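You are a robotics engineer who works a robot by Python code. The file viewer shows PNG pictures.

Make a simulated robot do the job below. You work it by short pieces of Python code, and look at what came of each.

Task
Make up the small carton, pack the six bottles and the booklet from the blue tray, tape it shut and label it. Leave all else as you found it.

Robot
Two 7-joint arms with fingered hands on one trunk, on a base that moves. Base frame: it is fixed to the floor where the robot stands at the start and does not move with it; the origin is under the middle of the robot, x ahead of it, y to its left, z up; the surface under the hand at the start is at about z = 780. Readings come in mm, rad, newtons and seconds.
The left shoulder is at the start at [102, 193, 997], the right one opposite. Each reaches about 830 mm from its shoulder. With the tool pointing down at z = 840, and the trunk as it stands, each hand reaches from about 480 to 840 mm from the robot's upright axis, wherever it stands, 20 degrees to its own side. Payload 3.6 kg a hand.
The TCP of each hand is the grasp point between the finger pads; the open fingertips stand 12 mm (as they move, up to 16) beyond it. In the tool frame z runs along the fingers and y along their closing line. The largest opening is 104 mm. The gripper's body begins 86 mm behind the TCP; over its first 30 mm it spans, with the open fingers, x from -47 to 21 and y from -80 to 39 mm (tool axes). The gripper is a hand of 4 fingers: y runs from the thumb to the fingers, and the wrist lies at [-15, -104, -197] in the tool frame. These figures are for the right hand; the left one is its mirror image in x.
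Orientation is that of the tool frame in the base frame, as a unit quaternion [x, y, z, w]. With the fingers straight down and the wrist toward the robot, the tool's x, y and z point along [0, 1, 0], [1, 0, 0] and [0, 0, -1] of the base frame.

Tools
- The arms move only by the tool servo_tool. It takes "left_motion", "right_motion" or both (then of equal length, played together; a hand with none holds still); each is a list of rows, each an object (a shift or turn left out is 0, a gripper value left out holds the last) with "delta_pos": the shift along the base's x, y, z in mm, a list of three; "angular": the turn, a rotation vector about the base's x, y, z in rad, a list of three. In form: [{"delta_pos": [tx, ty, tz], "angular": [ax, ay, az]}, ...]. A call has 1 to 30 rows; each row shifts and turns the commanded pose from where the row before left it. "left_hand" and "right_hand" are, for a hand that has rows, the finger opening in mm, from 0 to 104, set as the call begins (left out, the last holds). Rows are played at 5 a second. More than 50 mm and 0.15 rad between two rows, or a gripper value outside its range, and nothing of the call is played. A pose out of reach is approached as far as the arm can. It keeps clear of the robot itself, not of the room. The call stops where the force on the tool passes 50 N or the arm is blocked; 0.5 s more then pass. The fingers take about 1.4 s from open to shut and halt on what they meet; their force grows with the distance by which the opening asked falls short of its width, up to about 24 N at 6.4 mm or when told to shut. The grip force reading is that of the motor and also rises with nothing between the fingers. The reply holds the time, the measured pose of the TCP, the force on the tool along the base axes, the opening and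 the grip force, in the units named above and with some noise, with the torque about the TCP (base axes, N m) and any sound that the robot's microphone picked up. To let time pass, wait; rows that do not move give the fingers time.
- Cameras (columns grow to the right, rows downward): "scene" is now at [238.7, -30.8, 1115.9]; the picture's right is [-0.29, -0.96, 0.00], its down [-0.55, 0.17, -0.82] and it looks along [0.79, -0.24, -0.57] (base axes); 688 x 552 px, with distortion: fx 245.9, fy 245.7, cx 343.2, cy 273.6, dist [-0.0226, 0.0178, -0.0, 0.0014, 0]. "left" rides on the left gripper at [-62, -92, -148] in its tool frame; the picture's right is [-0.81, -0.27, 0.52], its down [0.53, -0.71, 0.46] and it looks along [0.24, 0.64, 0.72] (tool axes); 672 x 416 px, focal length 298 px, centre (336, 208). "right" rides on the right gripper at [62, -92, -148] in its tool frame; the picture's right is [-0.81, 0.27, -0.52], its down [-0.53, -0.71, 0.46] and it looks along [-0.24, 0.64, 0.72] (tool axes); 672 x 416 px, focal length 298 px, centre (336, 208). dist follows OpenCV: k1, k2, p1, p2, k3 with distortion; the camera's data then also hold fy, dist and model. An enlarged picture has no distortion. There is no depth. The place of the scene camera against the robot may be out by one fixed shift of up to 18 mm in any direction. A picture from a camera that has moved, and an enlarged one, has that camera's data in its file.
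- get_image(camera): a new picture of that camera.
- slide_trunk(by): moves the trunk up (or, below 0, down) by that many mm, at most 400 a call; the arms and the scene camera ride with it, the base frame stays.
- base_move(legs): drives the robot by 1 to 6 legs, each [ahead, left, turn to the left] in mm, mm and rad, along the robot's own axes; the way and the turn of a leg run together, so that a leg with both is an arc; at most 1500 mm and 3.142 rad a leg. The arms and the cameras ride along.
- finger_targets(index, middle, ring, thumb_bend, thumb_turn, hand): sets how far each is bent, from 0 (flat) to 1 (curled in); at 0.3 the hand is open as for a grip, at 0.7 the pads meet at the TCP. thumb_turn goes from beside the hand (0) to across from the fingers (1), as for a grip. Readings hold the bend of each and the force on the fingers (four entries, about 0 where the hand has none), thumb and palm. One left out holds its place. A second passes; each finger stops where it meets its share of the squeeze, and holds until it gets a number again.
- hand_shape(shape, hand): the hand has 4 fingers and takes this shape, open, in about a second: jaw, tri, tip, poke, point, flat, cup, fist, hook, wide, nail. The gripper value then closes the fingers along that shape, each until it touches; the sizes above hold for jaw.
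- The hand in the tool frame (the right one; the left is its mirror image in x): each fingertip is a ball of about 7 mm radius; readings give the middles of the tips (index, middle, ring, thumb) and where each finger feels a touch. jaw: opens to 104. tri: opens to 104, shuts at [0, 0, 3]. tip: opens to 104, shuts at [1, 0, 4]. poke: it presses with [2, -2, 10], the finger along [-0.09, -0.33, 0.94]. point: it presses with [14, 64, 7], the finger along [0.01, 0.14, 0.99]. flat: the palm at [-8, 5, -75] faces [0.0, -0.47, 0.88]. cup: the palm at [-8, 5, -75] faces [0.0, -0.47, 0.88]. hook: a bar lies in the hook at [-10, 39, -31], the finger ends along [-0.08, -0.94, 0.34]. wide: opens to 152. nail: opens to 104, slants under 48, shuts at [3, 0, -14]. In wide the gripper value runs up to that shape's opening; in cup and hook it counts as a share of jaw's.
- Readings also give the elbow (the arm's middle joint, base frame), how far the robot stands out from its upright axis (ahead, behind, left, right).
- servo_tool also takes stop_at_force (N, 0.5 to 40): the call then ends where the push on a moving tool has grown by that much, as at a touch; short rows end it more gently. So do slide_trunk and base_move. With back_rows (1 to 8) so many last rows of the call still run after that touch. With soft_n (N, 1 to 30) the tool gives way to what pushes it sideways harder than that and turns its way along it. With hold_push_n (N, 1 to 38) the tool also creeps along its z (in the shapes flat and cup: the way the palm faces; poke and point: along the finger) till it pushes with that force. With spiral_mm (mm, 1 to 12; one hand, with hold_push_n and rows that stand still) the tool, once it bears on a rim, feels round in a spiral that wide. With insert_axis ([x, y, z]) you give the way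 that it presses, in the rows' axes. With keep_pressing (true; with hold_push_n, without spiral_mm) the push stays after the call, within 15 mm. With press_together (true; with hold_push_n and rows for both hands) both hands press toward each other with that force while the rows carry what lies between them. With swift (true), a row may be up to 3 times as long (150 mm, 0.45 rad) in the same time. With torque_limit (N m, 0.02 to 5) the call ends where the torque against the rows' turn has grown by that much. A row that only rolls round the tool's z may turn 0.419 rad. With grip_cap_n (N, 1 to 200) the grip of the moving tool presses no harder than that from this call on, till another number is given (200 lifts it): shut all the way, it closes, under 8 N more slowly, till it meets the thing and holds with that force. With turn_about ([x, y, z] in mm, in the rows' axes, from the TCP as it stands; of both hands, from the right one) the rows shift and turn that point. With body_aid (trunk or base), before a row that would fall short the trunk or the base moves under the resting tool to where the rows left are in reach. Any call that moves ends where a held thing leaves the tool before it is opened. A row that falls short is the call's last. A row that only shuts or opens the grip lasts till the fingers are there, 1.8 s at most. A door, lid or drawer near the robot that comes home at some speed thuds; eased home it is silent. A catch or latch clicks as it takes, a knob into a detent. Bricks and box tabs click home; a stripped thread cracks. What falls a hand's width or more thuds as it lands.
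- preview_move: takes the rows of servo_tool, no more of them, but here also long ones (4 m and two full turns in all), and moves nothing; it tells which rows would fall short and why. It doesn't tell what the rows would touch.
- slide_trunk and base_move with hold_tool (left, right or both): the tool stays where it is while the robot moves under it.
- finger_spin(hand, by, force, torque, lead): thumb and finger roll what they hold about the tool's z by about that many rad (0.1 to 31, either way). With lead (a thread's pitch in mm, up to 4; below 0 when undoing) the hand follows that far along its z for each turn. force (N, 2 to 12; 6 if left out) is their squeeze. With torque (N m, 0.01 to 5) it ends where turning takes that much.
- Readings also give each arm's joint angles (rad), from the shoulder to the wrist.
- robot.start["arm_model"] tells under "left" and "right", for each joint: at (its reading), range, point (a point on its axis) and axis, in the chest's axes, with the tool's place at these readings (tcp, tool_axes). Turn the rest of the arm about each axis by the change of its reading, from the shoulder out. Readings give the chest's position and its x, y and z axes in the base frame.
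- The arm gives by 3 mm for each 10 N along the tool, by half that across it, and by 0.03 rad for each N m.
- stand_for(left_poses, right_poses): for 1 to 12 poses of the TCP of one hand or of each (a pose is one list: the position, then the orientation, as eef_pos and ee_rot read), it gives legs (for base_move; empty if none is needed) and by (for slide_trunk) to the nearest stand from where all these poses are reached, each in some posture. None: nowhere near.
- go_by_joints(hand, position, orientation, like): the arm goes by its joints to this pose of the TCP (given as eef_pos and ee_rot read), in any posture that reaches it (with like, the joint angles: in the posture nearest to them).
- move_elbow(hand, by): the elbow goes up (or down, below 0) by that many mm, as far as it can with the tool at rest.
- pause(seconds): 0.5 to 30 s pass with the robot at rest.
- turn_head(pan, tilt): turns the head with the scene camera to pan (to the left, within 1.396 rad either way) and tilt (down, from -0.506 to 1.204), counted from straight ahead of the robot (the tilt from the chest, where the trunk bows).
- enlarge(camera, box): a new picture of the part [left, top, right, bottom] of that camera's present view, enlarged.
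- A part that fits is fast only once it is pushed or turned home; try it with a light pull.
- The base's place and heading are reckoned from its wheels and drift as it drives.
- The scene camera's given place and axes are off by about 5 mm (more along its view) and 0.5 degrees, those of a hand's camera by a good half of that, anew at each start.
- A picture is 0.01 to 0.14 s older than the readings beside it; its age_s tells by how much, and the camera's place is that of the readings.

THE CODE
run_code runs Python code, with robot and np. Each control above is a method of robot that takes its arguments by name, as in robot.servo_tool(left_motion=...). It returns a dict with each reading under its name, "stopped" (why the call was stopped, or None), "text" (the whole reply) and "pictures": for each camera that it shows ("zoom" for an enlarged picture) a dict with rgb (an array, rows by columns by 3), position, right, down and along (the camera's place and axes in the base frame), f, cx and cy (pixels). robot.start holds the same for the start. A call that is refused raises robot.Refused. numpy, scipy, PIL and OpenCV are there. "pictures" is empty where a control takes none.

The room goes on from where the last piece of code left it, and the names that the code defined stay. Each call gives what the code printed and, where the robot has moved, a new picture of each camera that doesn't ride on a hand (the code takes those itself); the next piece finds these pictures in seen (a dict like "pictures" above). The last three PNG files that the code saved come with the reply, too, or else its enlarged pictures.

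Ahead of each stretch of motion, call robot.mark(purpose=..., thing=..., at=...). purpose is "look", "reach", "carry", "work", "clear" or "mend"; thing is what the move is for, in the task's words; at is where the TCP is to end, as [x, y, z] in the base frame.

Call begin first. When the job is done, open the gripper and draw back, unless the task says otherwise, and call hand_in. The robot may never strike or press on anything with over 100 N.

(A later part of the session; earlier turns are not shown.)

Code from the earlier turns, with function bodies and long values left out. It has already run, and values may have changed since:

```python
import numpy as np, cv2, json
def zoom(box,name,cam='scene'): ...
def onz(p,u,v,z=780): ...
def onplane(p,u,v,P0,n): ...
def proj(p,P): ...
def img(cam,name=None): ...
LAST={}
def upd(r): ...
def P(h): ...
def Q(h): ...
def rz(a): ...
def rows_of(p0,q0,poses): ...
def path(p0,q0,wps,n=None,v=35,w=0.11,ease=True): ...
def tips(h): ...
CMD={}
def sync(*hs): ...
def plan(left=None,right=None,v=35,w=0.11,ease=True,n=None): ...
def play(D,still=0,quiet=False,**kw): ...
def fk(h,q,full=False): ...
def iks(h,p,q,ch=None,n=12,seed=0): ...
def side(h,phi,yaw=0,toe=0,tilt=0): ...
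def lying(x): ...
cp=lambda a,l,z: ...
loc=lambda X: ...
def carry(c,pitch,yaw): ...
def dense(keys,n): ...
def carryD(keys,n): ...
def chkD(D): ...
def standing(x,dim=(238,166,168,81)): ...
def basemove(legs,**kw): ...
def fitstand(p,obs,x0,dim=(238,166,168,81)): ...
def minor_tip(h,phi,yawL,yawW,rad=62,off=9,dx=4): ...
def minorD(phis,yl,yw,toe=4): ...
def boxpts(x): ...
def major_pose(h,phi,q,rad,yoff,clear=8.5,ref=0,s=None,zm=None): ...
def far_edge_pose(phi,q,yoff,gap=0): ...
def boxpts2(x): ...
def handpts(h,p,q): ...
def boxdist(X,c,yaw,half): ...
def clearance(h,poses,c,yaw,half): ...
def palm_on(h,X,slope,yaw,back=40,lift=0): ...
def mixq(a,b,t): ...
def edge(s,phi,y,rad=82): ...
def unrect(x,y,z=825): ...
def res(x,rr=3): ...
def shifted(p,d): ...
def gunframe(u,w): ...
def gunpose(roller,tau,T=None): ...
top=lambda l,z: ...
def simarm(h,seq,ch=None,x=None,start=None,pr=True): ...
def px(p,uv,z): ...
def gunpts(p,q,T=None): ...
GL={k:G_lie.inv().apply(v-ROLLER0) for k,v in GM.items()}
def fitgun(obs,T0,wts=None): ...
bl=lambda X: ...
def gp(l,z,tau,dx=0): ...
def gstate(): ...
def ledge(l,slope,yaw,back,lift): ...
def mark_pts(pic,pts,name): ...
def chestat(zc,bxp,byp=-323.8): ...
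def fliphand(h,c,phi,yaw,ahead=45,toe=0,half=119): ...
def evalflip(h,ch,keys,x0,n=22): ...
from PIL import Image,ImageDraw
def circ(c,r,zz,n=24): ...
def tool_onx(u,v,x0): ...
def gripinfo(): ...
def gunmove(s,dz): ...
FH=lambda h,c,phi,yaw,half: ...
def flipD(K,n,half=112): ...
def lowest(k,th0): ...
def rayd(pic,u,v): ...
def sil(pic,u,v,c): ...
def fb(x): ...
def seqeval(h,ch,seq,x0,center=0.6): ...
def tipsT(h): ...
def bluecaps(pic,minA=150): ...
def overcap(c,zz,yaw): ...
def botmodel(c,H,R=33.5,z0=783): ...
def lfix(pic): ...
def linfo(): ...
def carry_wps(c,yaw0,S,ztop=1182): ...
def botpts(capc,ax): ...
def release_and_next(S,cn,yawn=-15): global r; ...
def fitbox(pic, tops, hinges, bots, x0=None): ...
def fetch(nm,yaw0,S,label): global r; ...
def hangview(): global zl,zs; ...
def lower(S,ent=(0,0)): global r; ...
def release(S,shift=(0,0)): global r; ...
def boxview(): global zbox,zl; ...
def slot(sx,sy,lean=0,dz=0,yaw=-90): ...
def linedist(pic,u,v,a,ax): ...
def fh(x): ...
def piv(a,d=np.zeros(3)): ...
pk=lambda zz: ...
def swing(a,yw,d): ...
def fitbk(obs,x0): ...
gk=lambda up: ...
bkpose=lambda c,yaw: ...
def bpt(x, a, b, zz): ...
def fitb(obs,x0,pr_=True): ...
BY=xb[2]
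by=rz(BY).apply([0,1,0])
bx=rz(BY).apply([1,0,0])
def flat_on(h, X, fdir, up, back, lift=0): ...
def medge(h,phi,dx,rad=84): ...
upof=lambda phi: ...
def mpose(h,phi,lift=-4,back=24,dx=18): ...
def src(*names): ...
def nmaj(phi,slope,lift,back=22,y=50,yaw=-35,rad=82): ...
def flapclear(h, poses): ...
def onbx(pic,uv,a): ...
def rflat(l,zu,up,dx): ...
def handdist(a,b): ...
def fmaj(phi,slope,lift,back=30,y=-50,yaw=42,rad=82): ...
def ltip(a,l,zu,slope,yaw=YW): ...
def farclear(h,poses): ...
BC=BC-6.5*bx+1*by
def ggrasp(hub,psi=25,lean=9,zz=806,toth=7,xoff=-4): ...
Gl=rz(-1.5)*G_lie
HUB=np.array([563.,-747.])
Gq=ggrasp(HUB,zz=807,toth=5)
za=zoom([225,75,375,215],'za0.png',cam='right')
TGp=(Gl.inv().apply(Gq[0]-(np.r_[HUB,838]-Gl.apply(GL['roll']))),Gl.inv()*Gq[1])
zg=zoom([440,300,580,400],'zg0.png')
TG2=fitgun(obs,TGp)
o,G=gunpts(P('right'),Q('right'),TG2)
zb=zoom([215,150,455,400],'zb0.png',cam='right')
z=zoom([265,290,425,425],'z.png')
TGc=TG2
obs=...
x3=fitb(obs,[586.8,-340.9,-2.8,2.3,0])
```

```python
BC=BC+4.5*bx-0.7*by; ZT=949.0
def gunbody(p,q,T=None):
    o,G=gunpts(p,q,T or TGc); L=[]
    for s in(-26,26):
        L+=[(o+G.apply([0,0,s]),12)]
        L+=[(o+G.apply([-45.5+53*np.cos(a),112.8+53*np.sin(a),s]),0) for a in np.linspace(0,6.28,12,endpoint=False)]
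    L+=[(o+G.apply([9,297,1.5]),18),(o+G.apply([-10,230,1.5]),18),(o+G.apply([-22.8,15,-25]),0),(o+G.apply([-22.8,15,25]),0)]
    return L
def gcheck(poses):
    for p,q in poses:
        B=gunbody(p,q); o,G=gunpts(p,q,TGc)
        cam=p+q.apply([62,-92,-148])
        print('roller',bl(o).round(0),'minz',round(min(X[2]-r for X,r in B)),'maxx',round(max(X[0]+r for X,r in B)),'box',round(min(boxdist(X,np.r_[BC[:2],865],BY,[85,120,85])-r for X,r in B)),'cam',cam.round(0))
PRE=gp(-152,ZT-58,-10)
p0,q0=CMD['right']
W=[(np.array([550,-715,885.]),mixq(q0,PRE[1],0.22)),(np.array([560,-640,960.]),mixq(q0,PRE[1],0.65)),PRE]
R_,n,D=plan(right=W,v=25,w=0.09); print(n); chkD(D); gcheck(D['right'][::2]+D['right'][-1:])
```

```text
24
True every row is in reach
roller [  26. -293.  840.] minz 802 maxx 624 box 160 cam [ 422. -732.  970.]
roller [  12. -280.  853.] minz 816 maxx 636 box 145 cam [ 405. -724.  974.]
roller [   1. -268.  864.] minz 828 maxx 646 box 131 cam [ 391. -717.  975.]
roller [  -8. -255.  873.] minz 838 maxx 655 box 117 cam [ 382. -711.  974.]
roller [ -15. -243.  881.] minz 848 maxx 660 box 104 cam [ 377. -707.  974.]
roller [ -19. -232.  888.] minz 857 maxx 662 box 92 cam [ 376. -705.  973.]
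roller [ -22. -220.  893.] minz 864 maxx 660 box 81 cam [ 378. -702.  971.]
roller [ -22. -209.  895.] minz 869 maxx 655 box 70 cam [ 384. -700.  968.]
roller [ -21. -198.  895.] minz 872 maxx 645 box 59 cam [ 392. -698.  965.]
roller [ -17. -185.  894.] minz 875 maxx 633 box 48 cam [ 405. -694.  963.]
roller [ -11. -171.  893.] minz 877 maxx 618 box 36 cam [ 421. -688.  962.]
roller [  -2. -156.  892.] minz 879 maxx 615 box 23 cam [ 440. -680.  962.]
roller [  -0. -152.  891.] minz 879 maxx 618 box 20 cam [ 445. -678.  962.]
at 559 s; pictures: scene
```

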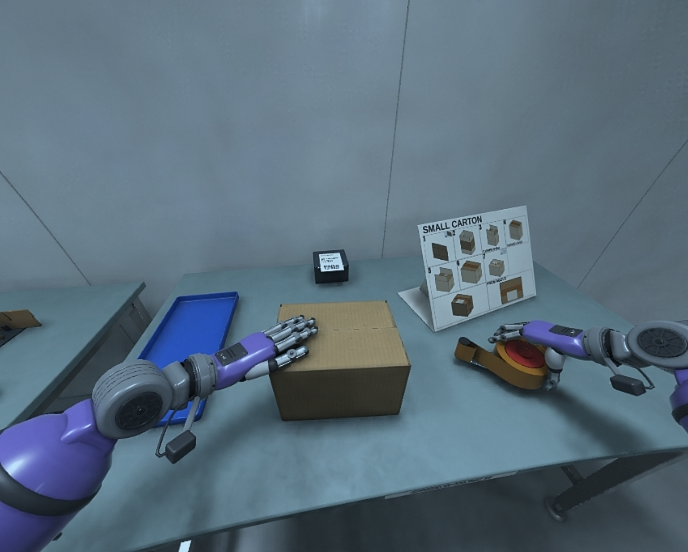

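```python
robot.mark(purpose="carry",thing="tape gun",at=[float(a) for a in PRE[0]])
r=play(D,still=1,quiet=True); gripinfo(); gstate()
za=zoom([225,75,375,215],'za0.png',cam='right')
o,G=gunpts(P('right'),Q('right'),TGc)
mark_pts(za,[o+G.apply(GL[k]) for k in GL],'za.png')
zg=zoom([350,260,500,420],'zg0.png'); mark_pts(zg,[o+G.apply(GL[k]) for k in GL],'zg.png'); pr=img('right','r.png')
```

```text
F [-0.5, 0.3, -4.0] T [-0.03, 0.02, 0.03] ff [23.8, 19.0, 5.7, 0.0, 45.6, 0.0] gap 97.4 bend [0.27, 0.3, 0.32, 0.37, 0.95]
tips [[571.0, -492.0, 964.0], [576.0, -489.0, 982.0], [573.0, -488.0, 998.0], [590.0, -606.0, 1003.0]] 
tips(tool) [[7.0, 64.0, 0.0], [-10.0, 61.0, 4.0], [-27.0, 57.0, 1.0], [3.0, -58.0, 2.0]] touch [[7.8, 56.7, -10.8], [-11.2, 56.0, 4.0], [-25.7, 52.7, -8.8], [2.5, -46.6, -29.2]]
roller [   2.  -149.6  892. ] tau -9.8 lean -0.0 Fgun(box) [-0.5  0.3  0.1] T [-0.03, 0.02, 0.03] Fleft [ 0.3 -0.8  7.2] ffR [23.8, 19.0, 5.7, 0.0, 45.6, 0.0]
at 565 s; pictures: scene, zg0.png, zg.png, r.png
```

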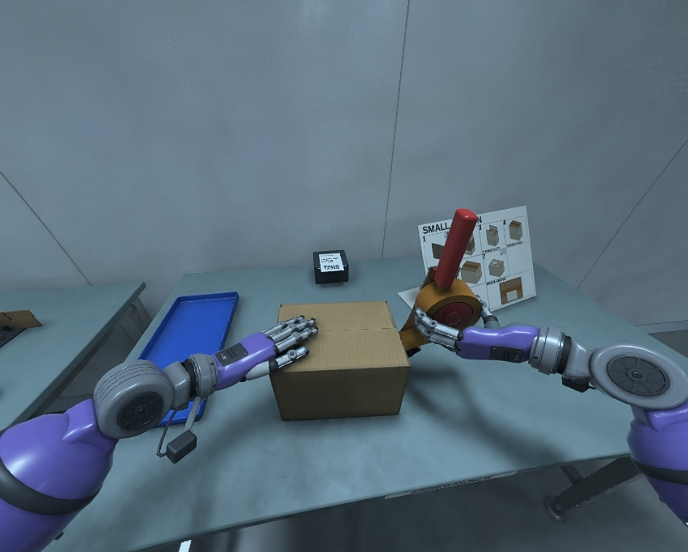

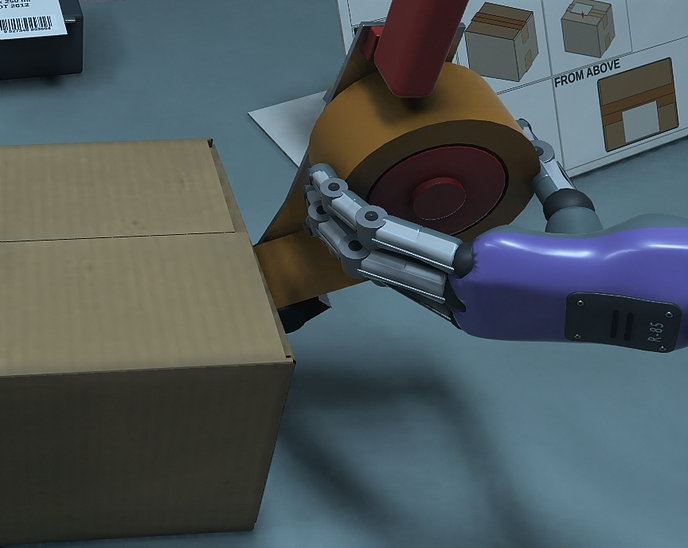

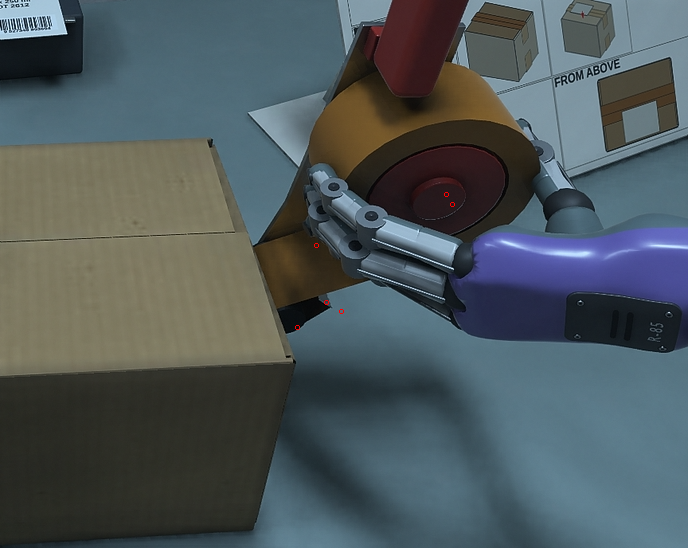

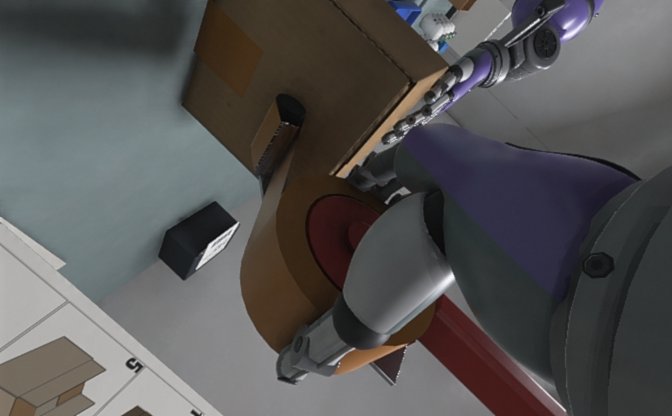

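```python
mark_pts(za,[o+G.apply(GL[k]) for k in GL],'za.png')
from PIL import ImageEnhance
Image.fromarray(np.clip(za['rgb'].astype(float)*1.8,0,255).astype('uint8')).save('zab.png')
```

```text
at 565 s; pictures: za.png, zab.png
```

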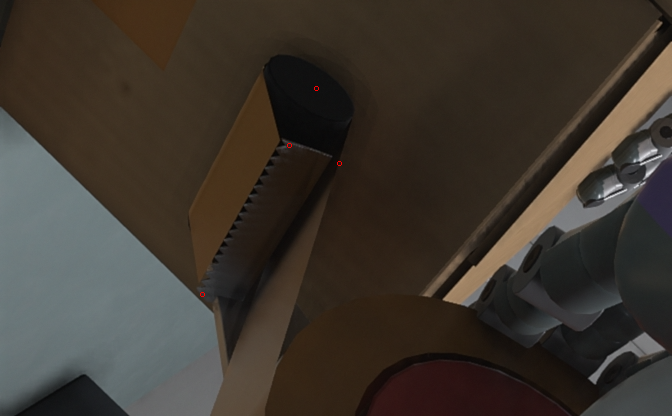

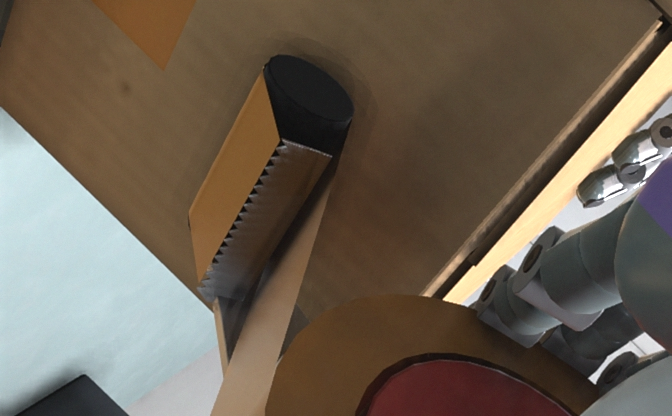

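```python
obs=[(za,'rt',(309,88),1),(za,'bt',(281,140),1),(za,'bs',(332,156),1),(za,'bb',(197,290),1),(zg,'hub',(440,200),.5),(zg,'bs',(331,306),.3)]
TGc=fitgun(obs,TGc); gstate()
robot.mark(purpose="work",thing="tape gun on the carton's right end wall",at=[float(a) for a in gp(-127,ZT-58,-10)[0]])
D={'right':[gp(l,ZT-58,-10) for l in(-143,-137,-133,-130,-128,-126.5,-125,-123.5)]}
r=play(D,stop_at_force=4,quiet=True); gstate()
pr=img('right','r.png')
```

```text
shift [ 0.71 -0.   -3.05] rot [-2.4   0.94  0.1 ] res [-0.5 -1.2  0.5  0.7  0.2  0.8 -0.2 -0.2  0.5  0.4 -1.2 -0.4]
roller [   2.7 -149.6  888.9] tau -7.4 lean 0.8 Fgun(box) [-0.5  0.3  0.1] T [-0.03, 0.02, 0.03] Fleft [ 0.3 -0.8  7.2] ffR [23.8, 19.0, 5.7, 0.0, 45.6, 0.0]
  >> heard: rip
  >> stopped in row 4 (right hand): the force on the tool changed by as much as was asked; the commanded pose now lies on the row's line, as far along as the tool got
roller [   2.1 -138.4  890.7] tau -9.8 lean -0.1 Fgun(box) [ 0.1 -0.7 -0.7] T [-0.19, 0.02, 0.01] Fleft [-0.6  0.4  5.5] ffR [23.7, 18.4, 5.4, 0.0, 45.5, 0.0]
at 566 s; pictures: scene, r.png
```

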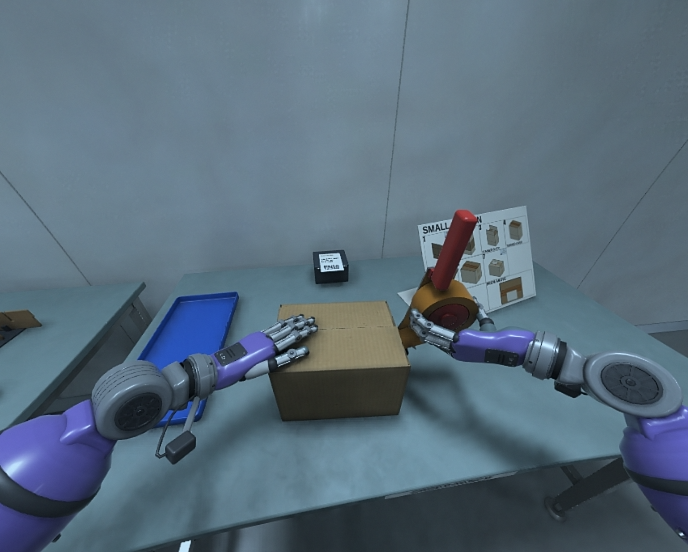

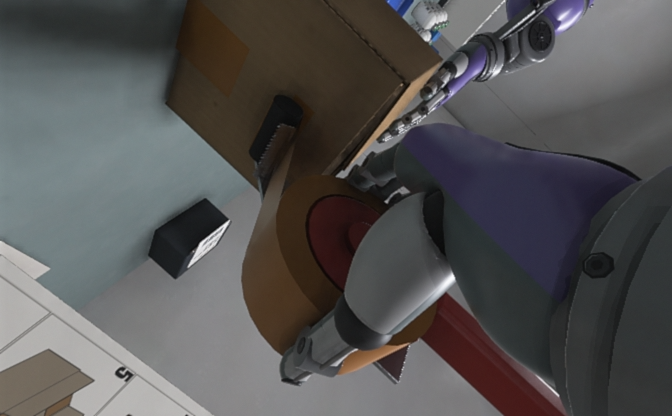

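```python
zb=zoom([150,0,460,215],'zb0.png',cam='right')
pts=[bpt(x3,a,-119,h) for a in(-83,0,83) for h in(0,165)]
o,G=gunpts(P('right'),Q('right'),TGc)
zb2=dict(zb); zb2['rgb']=np.clip(zb['rgb'].astype(float)*1.7,0,255).astype('uint8')
mark_pts(zb2,pts+[o+G.apply(GL[k]) for k in('rt','bt','bb','bs')],'zb.png')
print([proj(zb,X).round(0).tolist() for X in pts])
z=zoom([265,290,425,425],'z.png')
```

```text
[[167.0, -201.0], [533.0, 166.0], [103.0, 41.0], [395.0, 322.0], [63.0, 196.0], [304.0, 422.0]]
at 566 s; pictures: zb0.png, zb.png, z.png
```

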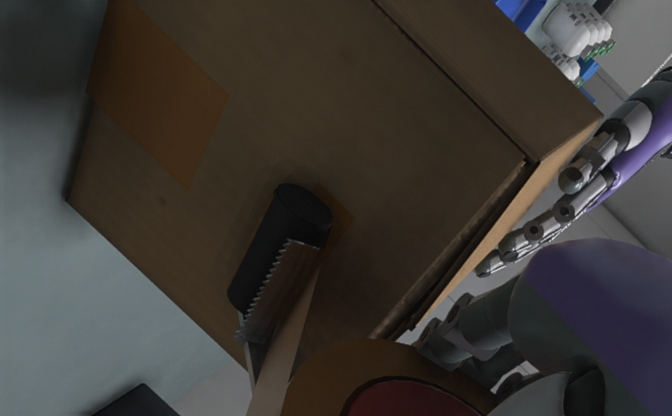

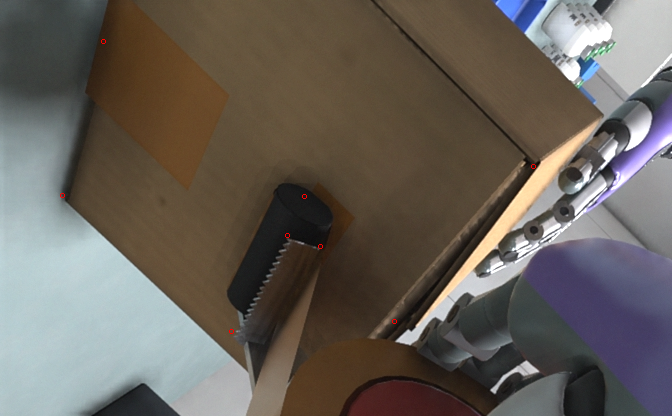

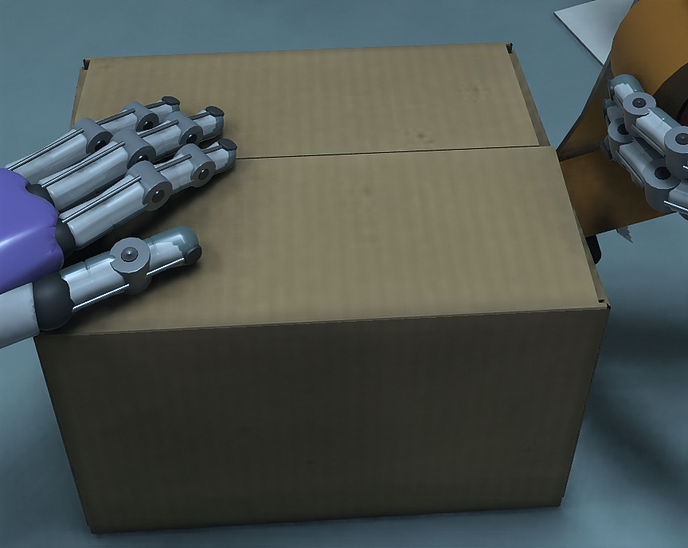

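```python
w0=bpt(x3,0,-119,80); nW=np.cross(bpt(x3,1,-119,80)-w0,bpt(x3,0,-119,81)-w0)
for nm,uv in[('bot near',(228,96)),('bot far',(189,188)),('new near top',(353,217)),('new near low',(318,183)),('corner near',(535,163)),('bottom far',(66,201)),('seam',(414,328))]:
    print(nm,bl(onplane(zb,*uv,w0,nW)).round(1))
print(P('left'),CMD['left'][0],[bl(t).round(1) for t in tips('left')])
print(bl(o),[ (k,bl(o+G.apply(GL[k])).round(1)) for k in GL])
print('scene blade',bl(onz(z,631,240,(o+G.apply(GL['bt']))[2])), proj(z,o+G.apply(GL['bt'])),proj(z,o+G.apply(GL['bs'])),proj(z,o+G.apply(GL['rt'])))
```

```text
bot near [ -22.9 -120.   838.2]
bot far [  23.2 -117.9  838.5]
new near top [ -22.9 -120.   905.4]
new near low [ -22.9 -120.   886.3]
corner near [ -84.8 -122.7  945.2]
bottom far [  82.8 -115.3  782.4]
seam [  -5.1 -119.2  953.2]
[ 546.6 -233.2  890.2] [ 546.52 -232.35  883.45] [array([ -3.8,  43.5, 959.1]), array([ 21.1,  51.5, 956.2]), array([ 30.5,  73.4, 954.9]), array([-53.7,  59.8, 959.6])]
[   2.15 -138.43  890.74] [('rt', array([ -24.1, -138.3,  890.7])), ('bt', array([ -22.5, -163.3,  901.5])), ('bb', array([  26.5, -163.8,  903.3])), ('bs', array([ -22.5, -153.3,  910.1])), ('hub', array([ -29.8, -202.3,  994.1])), ('hend', array([   3. , -180.1, 1184.7])), ('roll', array([ -22.8, -202.4,  994.1]))]
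scene blade [ -16.29 -159.9   901.52] [641.52 249.85] [624.43 239.47] [589.73 268.6 ]
at 566 s; pictures: none, as the robot has not moved
```

```python
sync('left')
pL,qL=CMD['left']
keys=[(-135.5,ZT-58,-10),(-135.5,ZT-52,-9.5),(-135.5,ZT-42,-8),(-135.5,ZT-32,-5.5),(-135.5,ZT-22,-3),(-135.5,ZT-13,0),(-135.5,ZT-7,2)]
D={'right':[gp(*k) for k in keys],'left':[(pL+np.array([0,0,-dz]),qL) for dz in(3,5,5,5,5,5,5)]}
chkD(D)
robot.mark(purpose="work",thing="tape along the carton's top seam",at=[float(a) for a in gp(-10,ZT+10,20)[0]])
r=play(D,quiet=True); gstate(); print([bl(t).round(1) for t in tips('left')])
pr=img('right','r.png'); z=zoom([265,270,465,425],'z.png')
```

```text
True every row is in reach
  >> heard: rip
roller [  -0.5 -136.8  941.3] tau 2.9 lean 0.4 Fgun(box) [ 0.6 -4.7 -0.7] T [-0.57, 0.02, -0.02] Fleft [-0.7 -0.8  7.4] ffR [24.1, 18.1, 4.9, 0.0, 45.1, 0.0]
[array([ -2.9,  44.4, 953.9]), array([ 20.4,  50.9, 955. ]), array([ 30.6,  71.4, 952.9]), array([-55.1,  58.9, 956.3])]
at 568 s; pictures: scene, r.png, z.png
```

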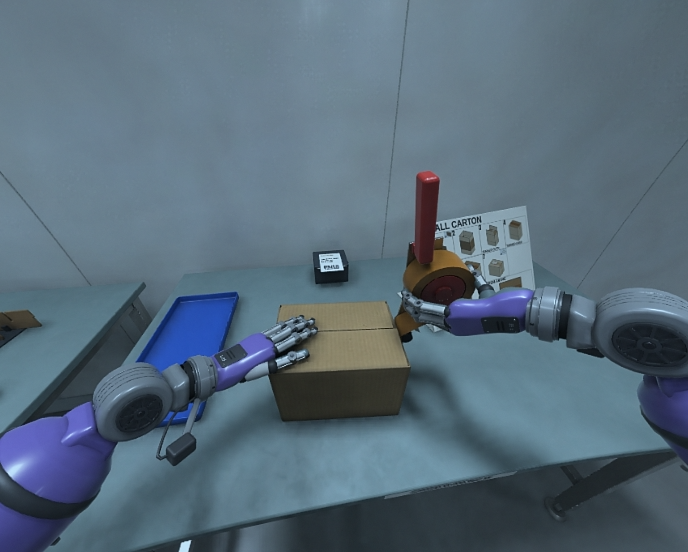

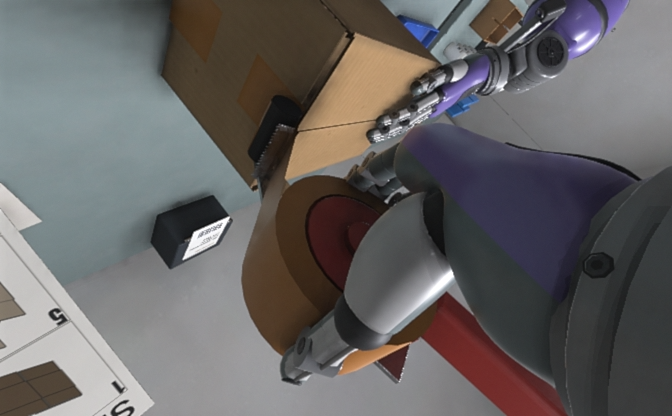

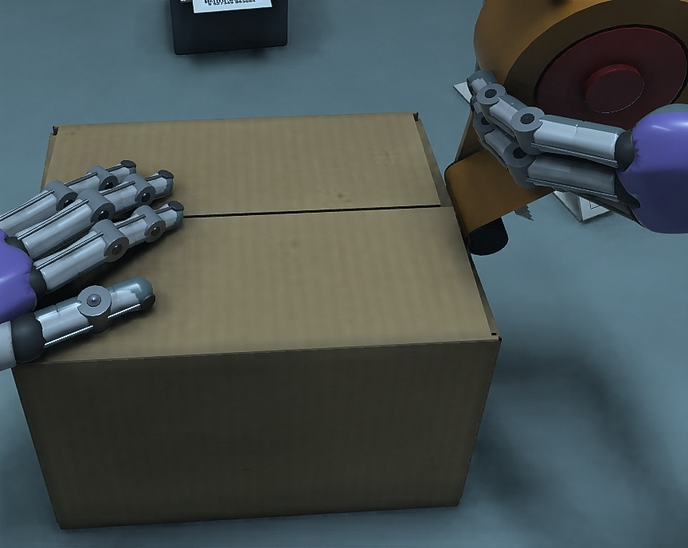

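```python
print([bl(onz(z,u,v,950)).round(1) for u,v in[(190,216),(320,211),(440,206)]])
keys=[(-134.5,949,5,-1),(-132,955,9,-1),(-127,958.5,13,-1),(-120,959.5,16,-1),(-110,959.5,18,-1),(-98,959.5,20,-1)]
D={'right':[gp(*k) for k in keys]}
r=play(D,quiet=True); gstate(); print([bl(t).round(1) for t in tips('left')])
pr=img('right','r.png'); z=zoom([265,270,465,425],'z.png')
```

```text
[array([ -0.8,  32. , 950. ]), array([ -1.1, -41.7, 950. ]), array([  -1.1, -110.7,  950. ])]
  >> heard: rip
roller [ -2.5 -96.8 960.2] tau 20.2 lean 0.2 Fgun(box) [-0.7  0.1  5.8] T [-0.04, 0.02, 0.04] Fleft [-0.8 -1.3  7.2] ffR [23.6, 16.7, 4.7, 0.0, 43.5, 0.0]
[array([ -2.2,  45. , 953.7]), array([ 20.4,  51.3, 953.7]), array([ 32. ,  72.3, 953.3]), array([-54.1,  58.3, 956. ])]
at 570 s; pictures: scene, r.png, z.png
```

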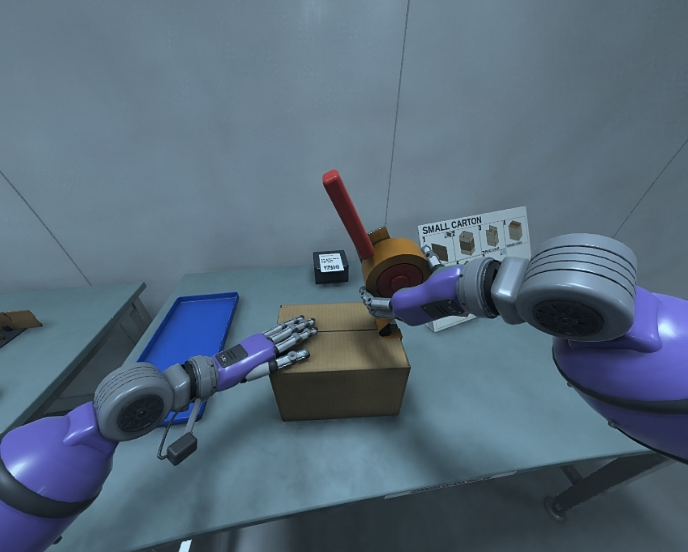

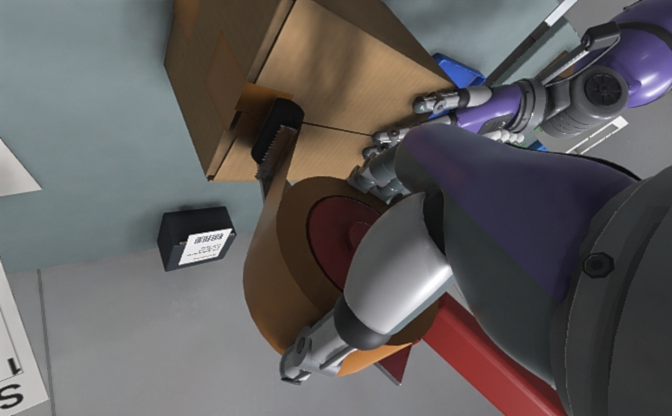

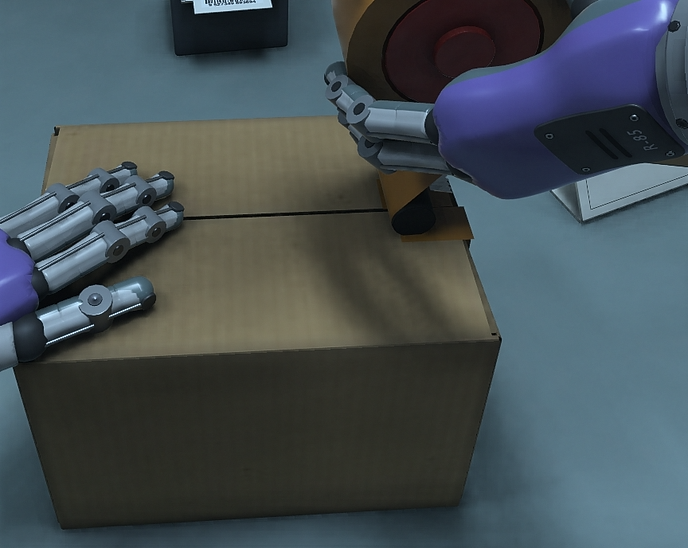

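```python
D={'right':[gp(l,959.3,20,-1) for l in(-90,-78,-65,-52,-39,-26,-13,-4)]}
r=play(D,quiet=True); gstate(); print([bl(t).round(1) for t in tips('left')])
pr=img('right','r.png'); z=zoom([265,270,465,425],'z.png')
def ledge(l,slope,yaw,back,lift): return palm_on('left',top(l,947.5)-85*bx,slope,yaw,back=back,lift=lift)
def rpts(p,q):
    L=[([7,64,0],9),([-27,57,0],9),([7,62,-35],11),([-27,58,-35],11),([3,-58,0],10),([0,-50,-50],16),([8,20,-66],14),([-28,20,-66],14),([-11,-15,-90],30),([-15,-45,-135],36),([-15,-104,-197],58),([62,-92,-148],26)]
    return [(p+q.apply(x),r_) for x,r_ in L]
def hd2(L,R): return min(np.linalg.norm(X-Y)-r1-r2 for X,r1 in handpts('left',*L) for Y,r2 in rpts(*R)+gunbody(*R))
KEY=[(0,959,20),(40,959,26),(80,959,34),(110,959,44),(123,949,55),(123,920,57),(123,885,57),(123,878,36)]
for cand in[(55,-15,-30,30),(60,-18,-15,35),(20,-15,-30,30),(0,-18,-25,30)]:
    L=ledge(*cand,-8); print(cand,[round(hd2(L,gp(*k))) for k in KEY])
print([(k,[bl(X).round(0).tolist() for X,r_ in rpts(*gp(*k))[-2:]]) for k in KEY[::2]])
```

```text
>> heard: rip, rip
roller [ -2.4  -1.7 960.4] tau 20.0 lean 0.3 Fgun(box) [-1.  -0.7  6.8] T [-0.06, 0.03, 0.05] Fleft [0.3 1.3 5.9] ffR [23.6, 16.6, 4.8, 0.1, 43.9, 0.0]
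[array([ -4.4,  45. , 953.1]), array([ 19.3,  50.7, 954.3]), array([ 29.6,  74.6, 955. ]), array([-56.8,  60.2, 955.4])]
(55, -15, -30, 30) [32, 14, 15, 36, 47, 55, 72, 47]
(60, -18, -15, 35) [33, 9, 11, 26, 37, 48, 65, 38]
(20, -15, -30, 30) [14, 13, 40, 67, 79, 83, 96, 71]
(0, -18, -25, 30) [15, 23, 56, 84, 96, 100, 111, 78]
[((0, 959, 20), [[-176.0, -98.0, 1180.0], [-128.0, -137.0, 1112.0]]), ((80, 959, 34), [[-176.0, 38.0, 1198.0], [-128.0, -16.0, 1140.0]]), ((123, 949, 55), [[-176.0, 170.0, 1187.0], [-128.0, 99.0, 1152.0]]), ((123, 885, 57), [[-176.0, 178.0, 1121.0], [-128.0, 106.0, 1089.0]])]
at 572 s; pictures: scene, r.png, z.png
```

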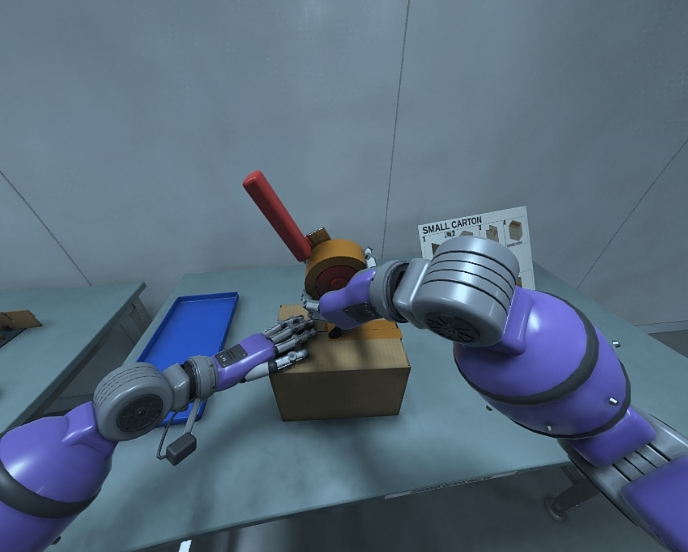

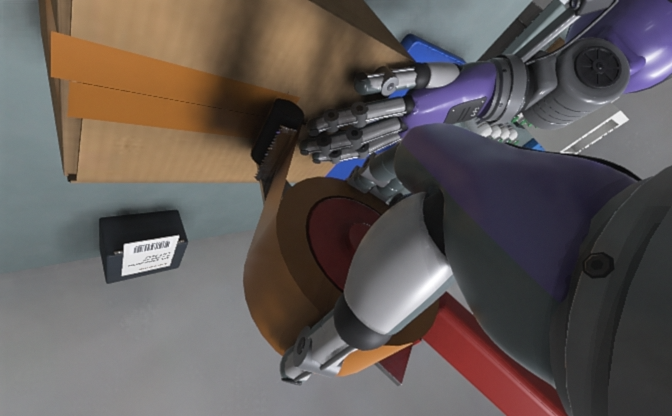

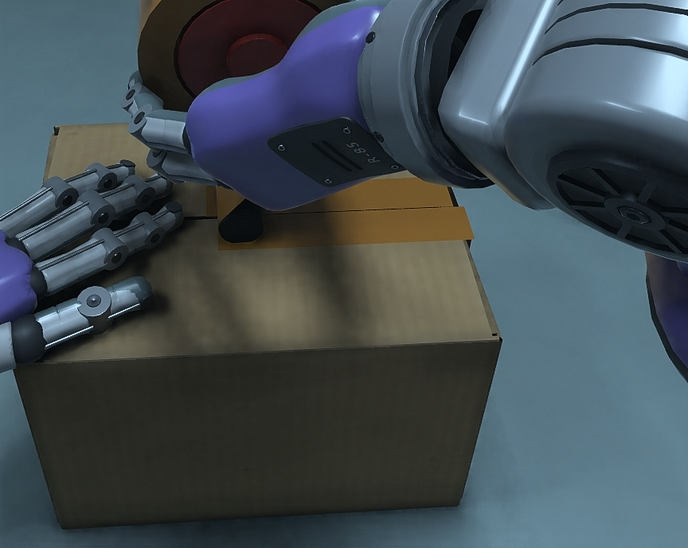

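```python
LD=ledge(50,-15,-32,24,-8)
pL,qL=CMD['left']
W=[(pL+np.array([-12,3,14]),qL),ledge(52,-9,-38,38,9),LD]
R_,n,D=plan(left=W,v=20,w=0.08); print(n); chkD(D)
print([round(hd2(a,CMD['right'])) for a in D['left']],[round(hd2(LD,gp(*k))) for k in KEY])
print([round(min(boxdist(X,np.r_[BC[:2],864],BY,[85,120,84])-r_ for X,r_ in handpts('left',*a))) for a in D['left']])
robot.mark(purpose="work",thing="carton's near edge, to steady it",at=[float(a) for a in LD[0]])
r=play(D,still=1,quiet=True); gstate(); print([bl(t).round(1) for t in tips('left')],LAST['left_touch'])
pr=img('right','r.png'); z=zoom([265,270,465,425],'z.png')
KEY2=[(40,959,26),(80,959,34),(110,959,44),(123,949,55),(123,885,57),(123,878,36),(150,890,40),(150,1000,40)]
print(robot.preview_move(right_motion=rows_of(*CMD['right'],[gp(*k) for k in KEY2]))['text'])
```

```text
8
True every row is in reach
[33, 30, 25, 23, 24, 28, 33, 36] [34, 20, 21, 41, 52, 59, 75, 52]
[3, 9, 9, 8, 8, 5, -3, -7]
roller [ -2.5  -1.6 960.2] tau 19.9 lean 0.3 Fgun(box) [-0.3  0.6  6.8] T [0.03, 0.03, 0.0] Fleft [ 0.7 -0.2  4.7] ffR [23.5, 16.2, 4.7, 0.0, 43.6, 0.1]
[array([-85.4,  25.5, 951.1]), array([-64.6,  38.5, 953.3]), array([-61.5,  62.2, 952.9]), array([-138.1,   25.2,  932.1])] [[-10.6, 97.6, -24.2], [10.3, 103.3, -16.0], [31.8, 93.5, -19.5], None]
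every row is in reach
right fingertips at the last pose, as now bent (base frame): [[584.0, -134.0, 1053.0], [589.0, -120.0, 1063.0], [586.0, -106.0, 1074.0], [606.0, -182.0, 1163.0]]
at 574 s; pictures: scene, r.png, z.png
```

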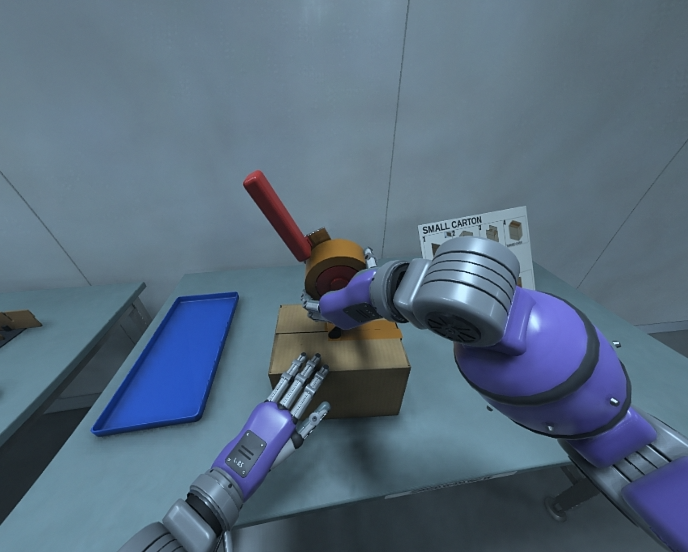

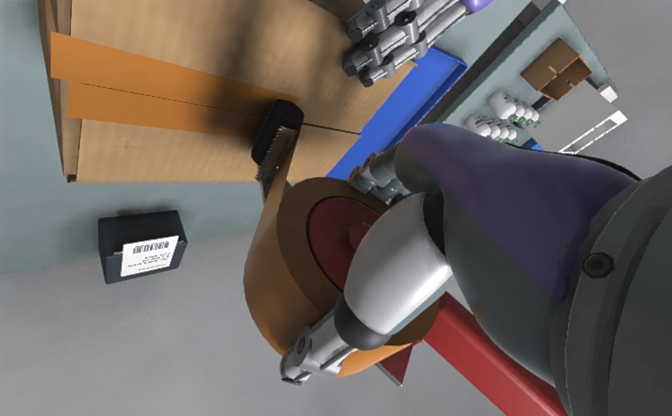

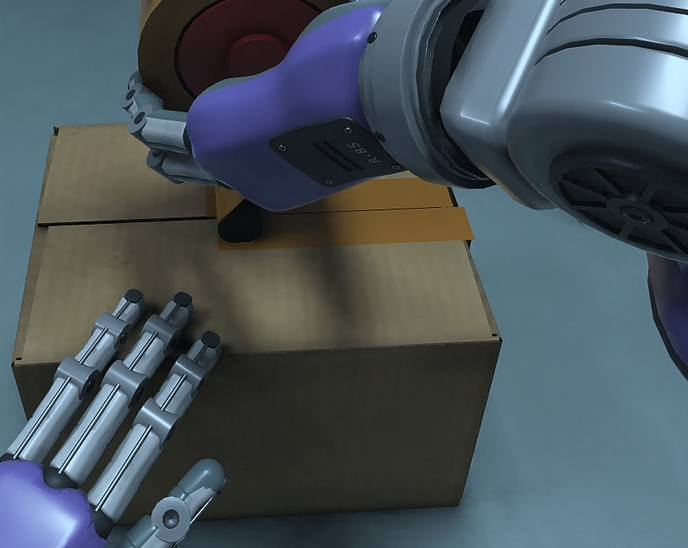

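```python
ks=[(3,959.3,21),(15,959.4,23),(28,959.5,25),(41,959.7,28),(54,959.9,31),(67,960.1,34),(80,960.3,37),(92,960.5,40),(100,960.6,42)]
LD=ledge(50,-15,-32,24,-13)
D={'right':[gp(*k,-1.5) for k in ks],'left':[mix for mix in path(*CMD['left'],[LD],n=2)]+[LD]*7}
robot.mark(purpose="work",thing="tape along the carton's top seam",at=[float(a) for a in D['right'][-1][0]])
r=play(D,quiet=True); gstate()
pr=img('right','r.png'); z=zoom([235,270,435,425],'z.png'); pl=img('left','l.png')
```

```text
>> heard: rip, rip
roller [ -2.8 101.  962.5] tau 42.7 lean -0.1 Fgun(box) [ 0.7 -0.9  6.3] T [-0.42, -0.01, 0.01] Fleft [-2.1  0.1 12. ] ffR [23.2, 17.4, 5.5, 0.1, 45.2, 0.0]
at 576 s; pictures: scene, r.png, z.png, l.png
```

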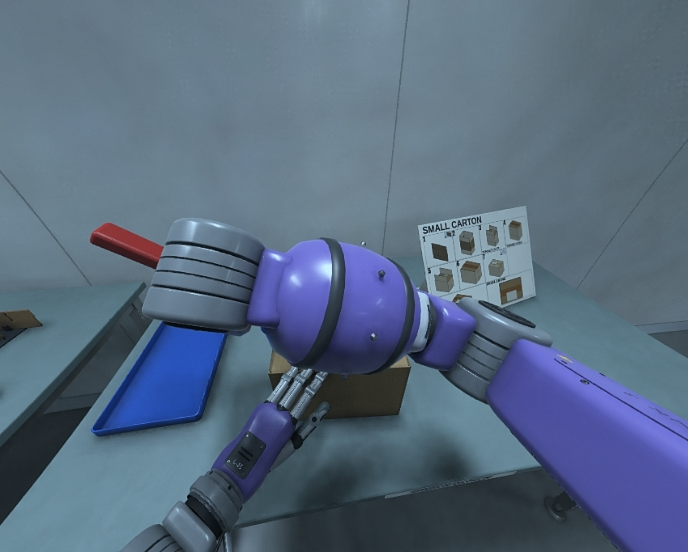

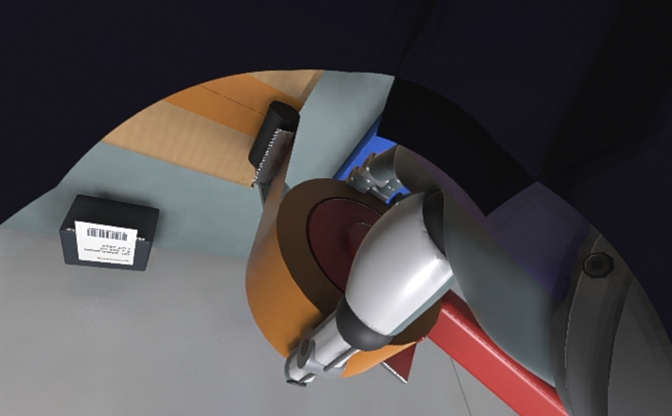

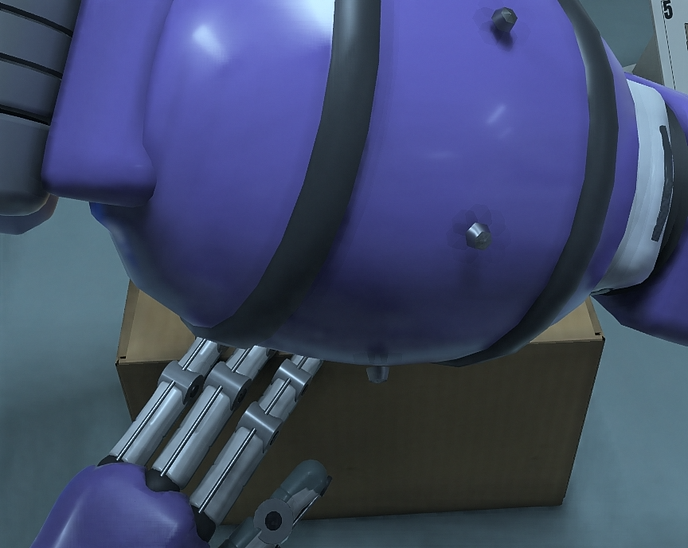

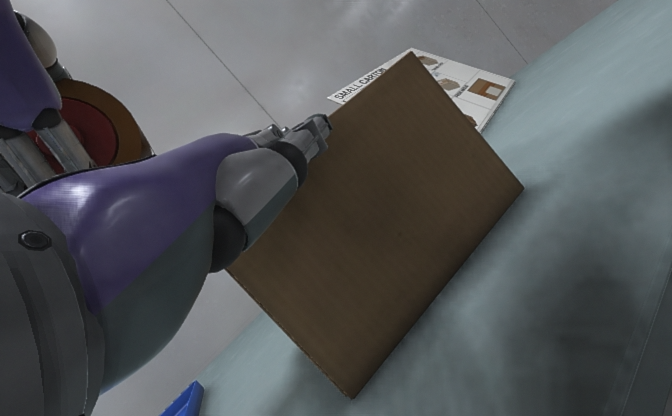

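```python
ks=[(107,960.8,44),(114,960.3,47),(120,957.5,50),(123.5,952.5,53),(125,945,55.5),(125,937,57)]
D={'right':[gp(*k,-1) for k in ks]}
r=play(D,quiet=True); gstate()
pr=img('right','r.png'); z=zoom([225,270,425,425],'z.png')
```

```text
>> heard: rip
roller [ -4.2 129.  939.9] tau 57.4 lean 0.3 Fgun(box) [-1.9  4.3  8.7] T [-0.21, 0.2, -0.15] Fleft [-2.8 -1.4 11.1] ffR [23.6, 15.7, 5.6, 0.0, 44.1, 0.0]
at 578 s; pictures: scene, r.png, z.png
```

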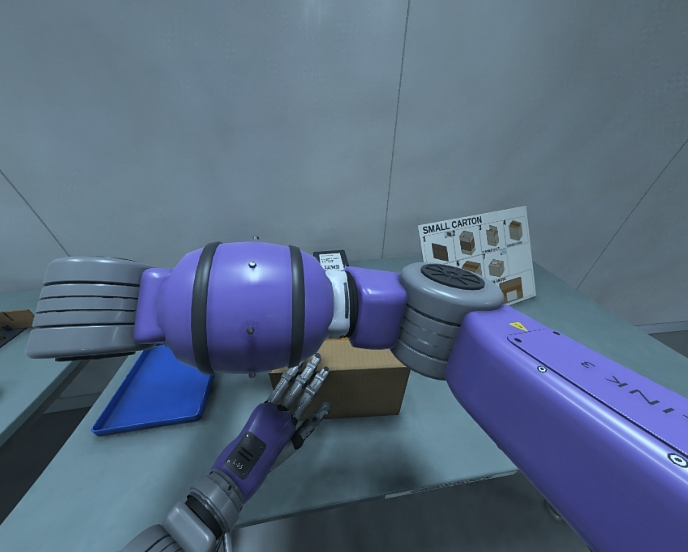

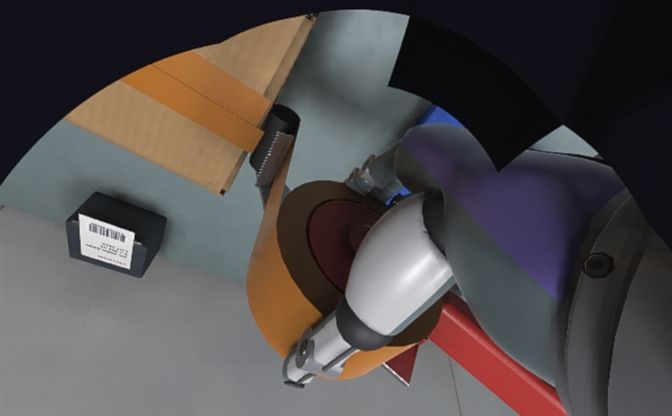

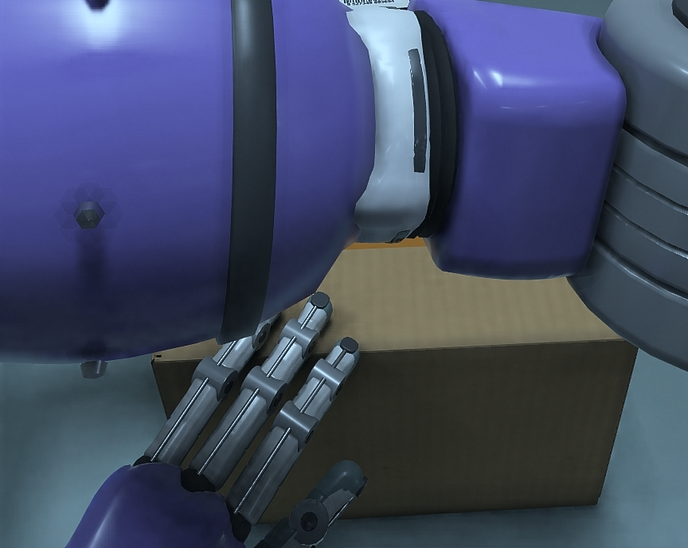

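```python
za=zoom([205,75,345,215],'za0.png',cam='right')
o,G=gunpts(P('right'),Q('right'),TGc)
mark_pts(za,[o+G.apply(GL[k]) for k in GL]+[top(118.5,949)+a*bx for a in(-60,-40,-20,0,20,40,60,83)],'za.png')
Image.fromarray(np.clip(za['rgb'].astype(float)*1.6,0,255).astype('uint8')).save('za0.png')
r=upd(robot.pause(seconds=0.5)); gstate()
```

```text
roller [ -4.4 129.  939.5] tau 57.4 lean 0.5 Fgun(box) [-0.9  5.7  8.3] T [-0.21, 0.22, -0.12] Fleft [-3.9 -0.6  9. ] ffR [23.5, 15.3, 5.5, 0.0, 43.8, 0.1]
at 579 s; pictures: scene, za.png, za0.png
```

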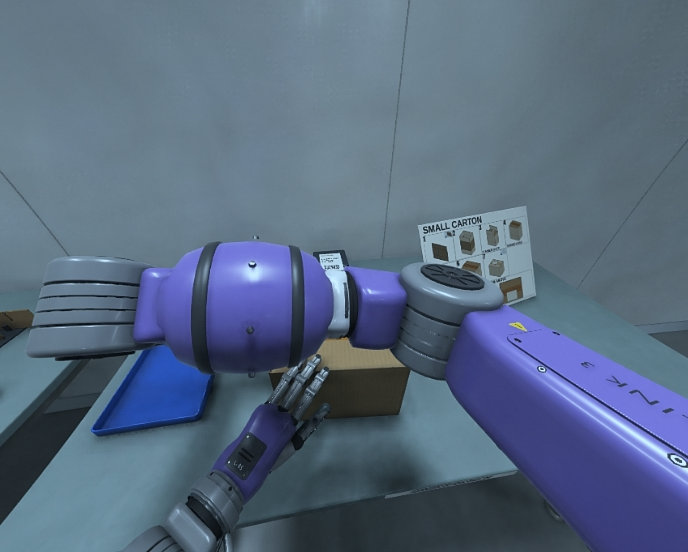

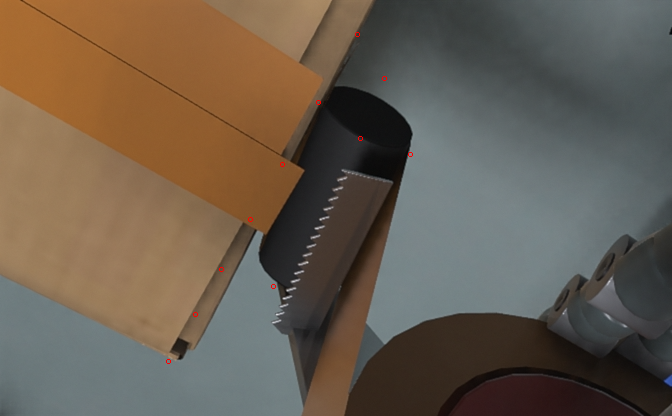

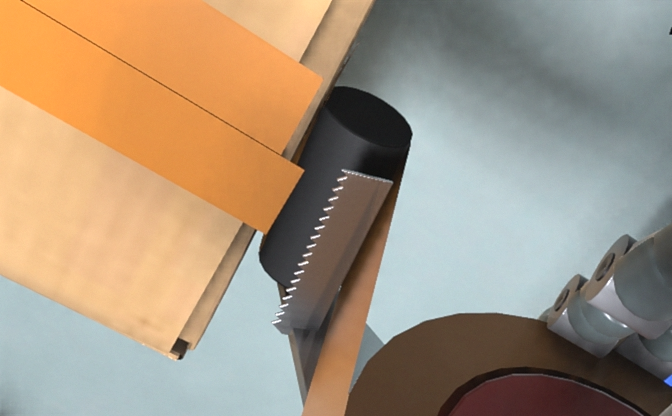

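```python
print(LAST['right_touch'],tipsT('right').round(0).tolist())
zb=zoom([225,85,455,400],'zb0.png',cam='right')
obs=[(za,'rt',(371,118),1),(za,'bt',(343,171),1),(za,'bs',(392,182),1),(za,'bb',(273,324),1)]
T3=fitgun(obs,TGc); o,G=gunpts(P('right'),Q('right'),T3); print(bl(o),G.as_matrix().round(2))
o0,G0=gunpts(P('right'),Q('right'),TGc)
mark_pts(zb,[o0+G0.apply(GL['roll']+53*np.array([np.cos(a),np.sin(a),0])) for a in np.linspace(0,6.28,25)]+[o0+G0.apply(GL[k]) for k in GL],'zb.png')
mark_pts(zb,[o+G.apply(GL['roll']+53*np.array([np.cos(a),np.sin(a),0])) for a in np.linspace(0,6.28,25)]+[o+G.apply(GL[k]) for k in GL],'zb2.png')
```

```text
[[7.3, 55.5, -9.4], [-11.1, 55.0, 4.5], [-26.0, 54.1, -9.0], [-0.9, -45.9, -29.8]] [[7.0, 63.0, 1.0], [-11.0, 59.0, 6.0], [-27.0, 57.0, 1.0], [-1.0, -58.0, 0.0]]
shift [12.02  4.11  0.64] rot [ 4.19 -3.74  5.78] res [-0.2 -0.  -0.3 -0.4  0.4  0.5  0.1 -0.1]
[  7.46 133.69 940.13] [[ 0.02 -0.07  1.  ]
 [ 0.6   0.8   0.05]
 [-0.8   0.6   0.06]]
at 579 s; pictures: zb0.png, zb.png, zb2.png
```

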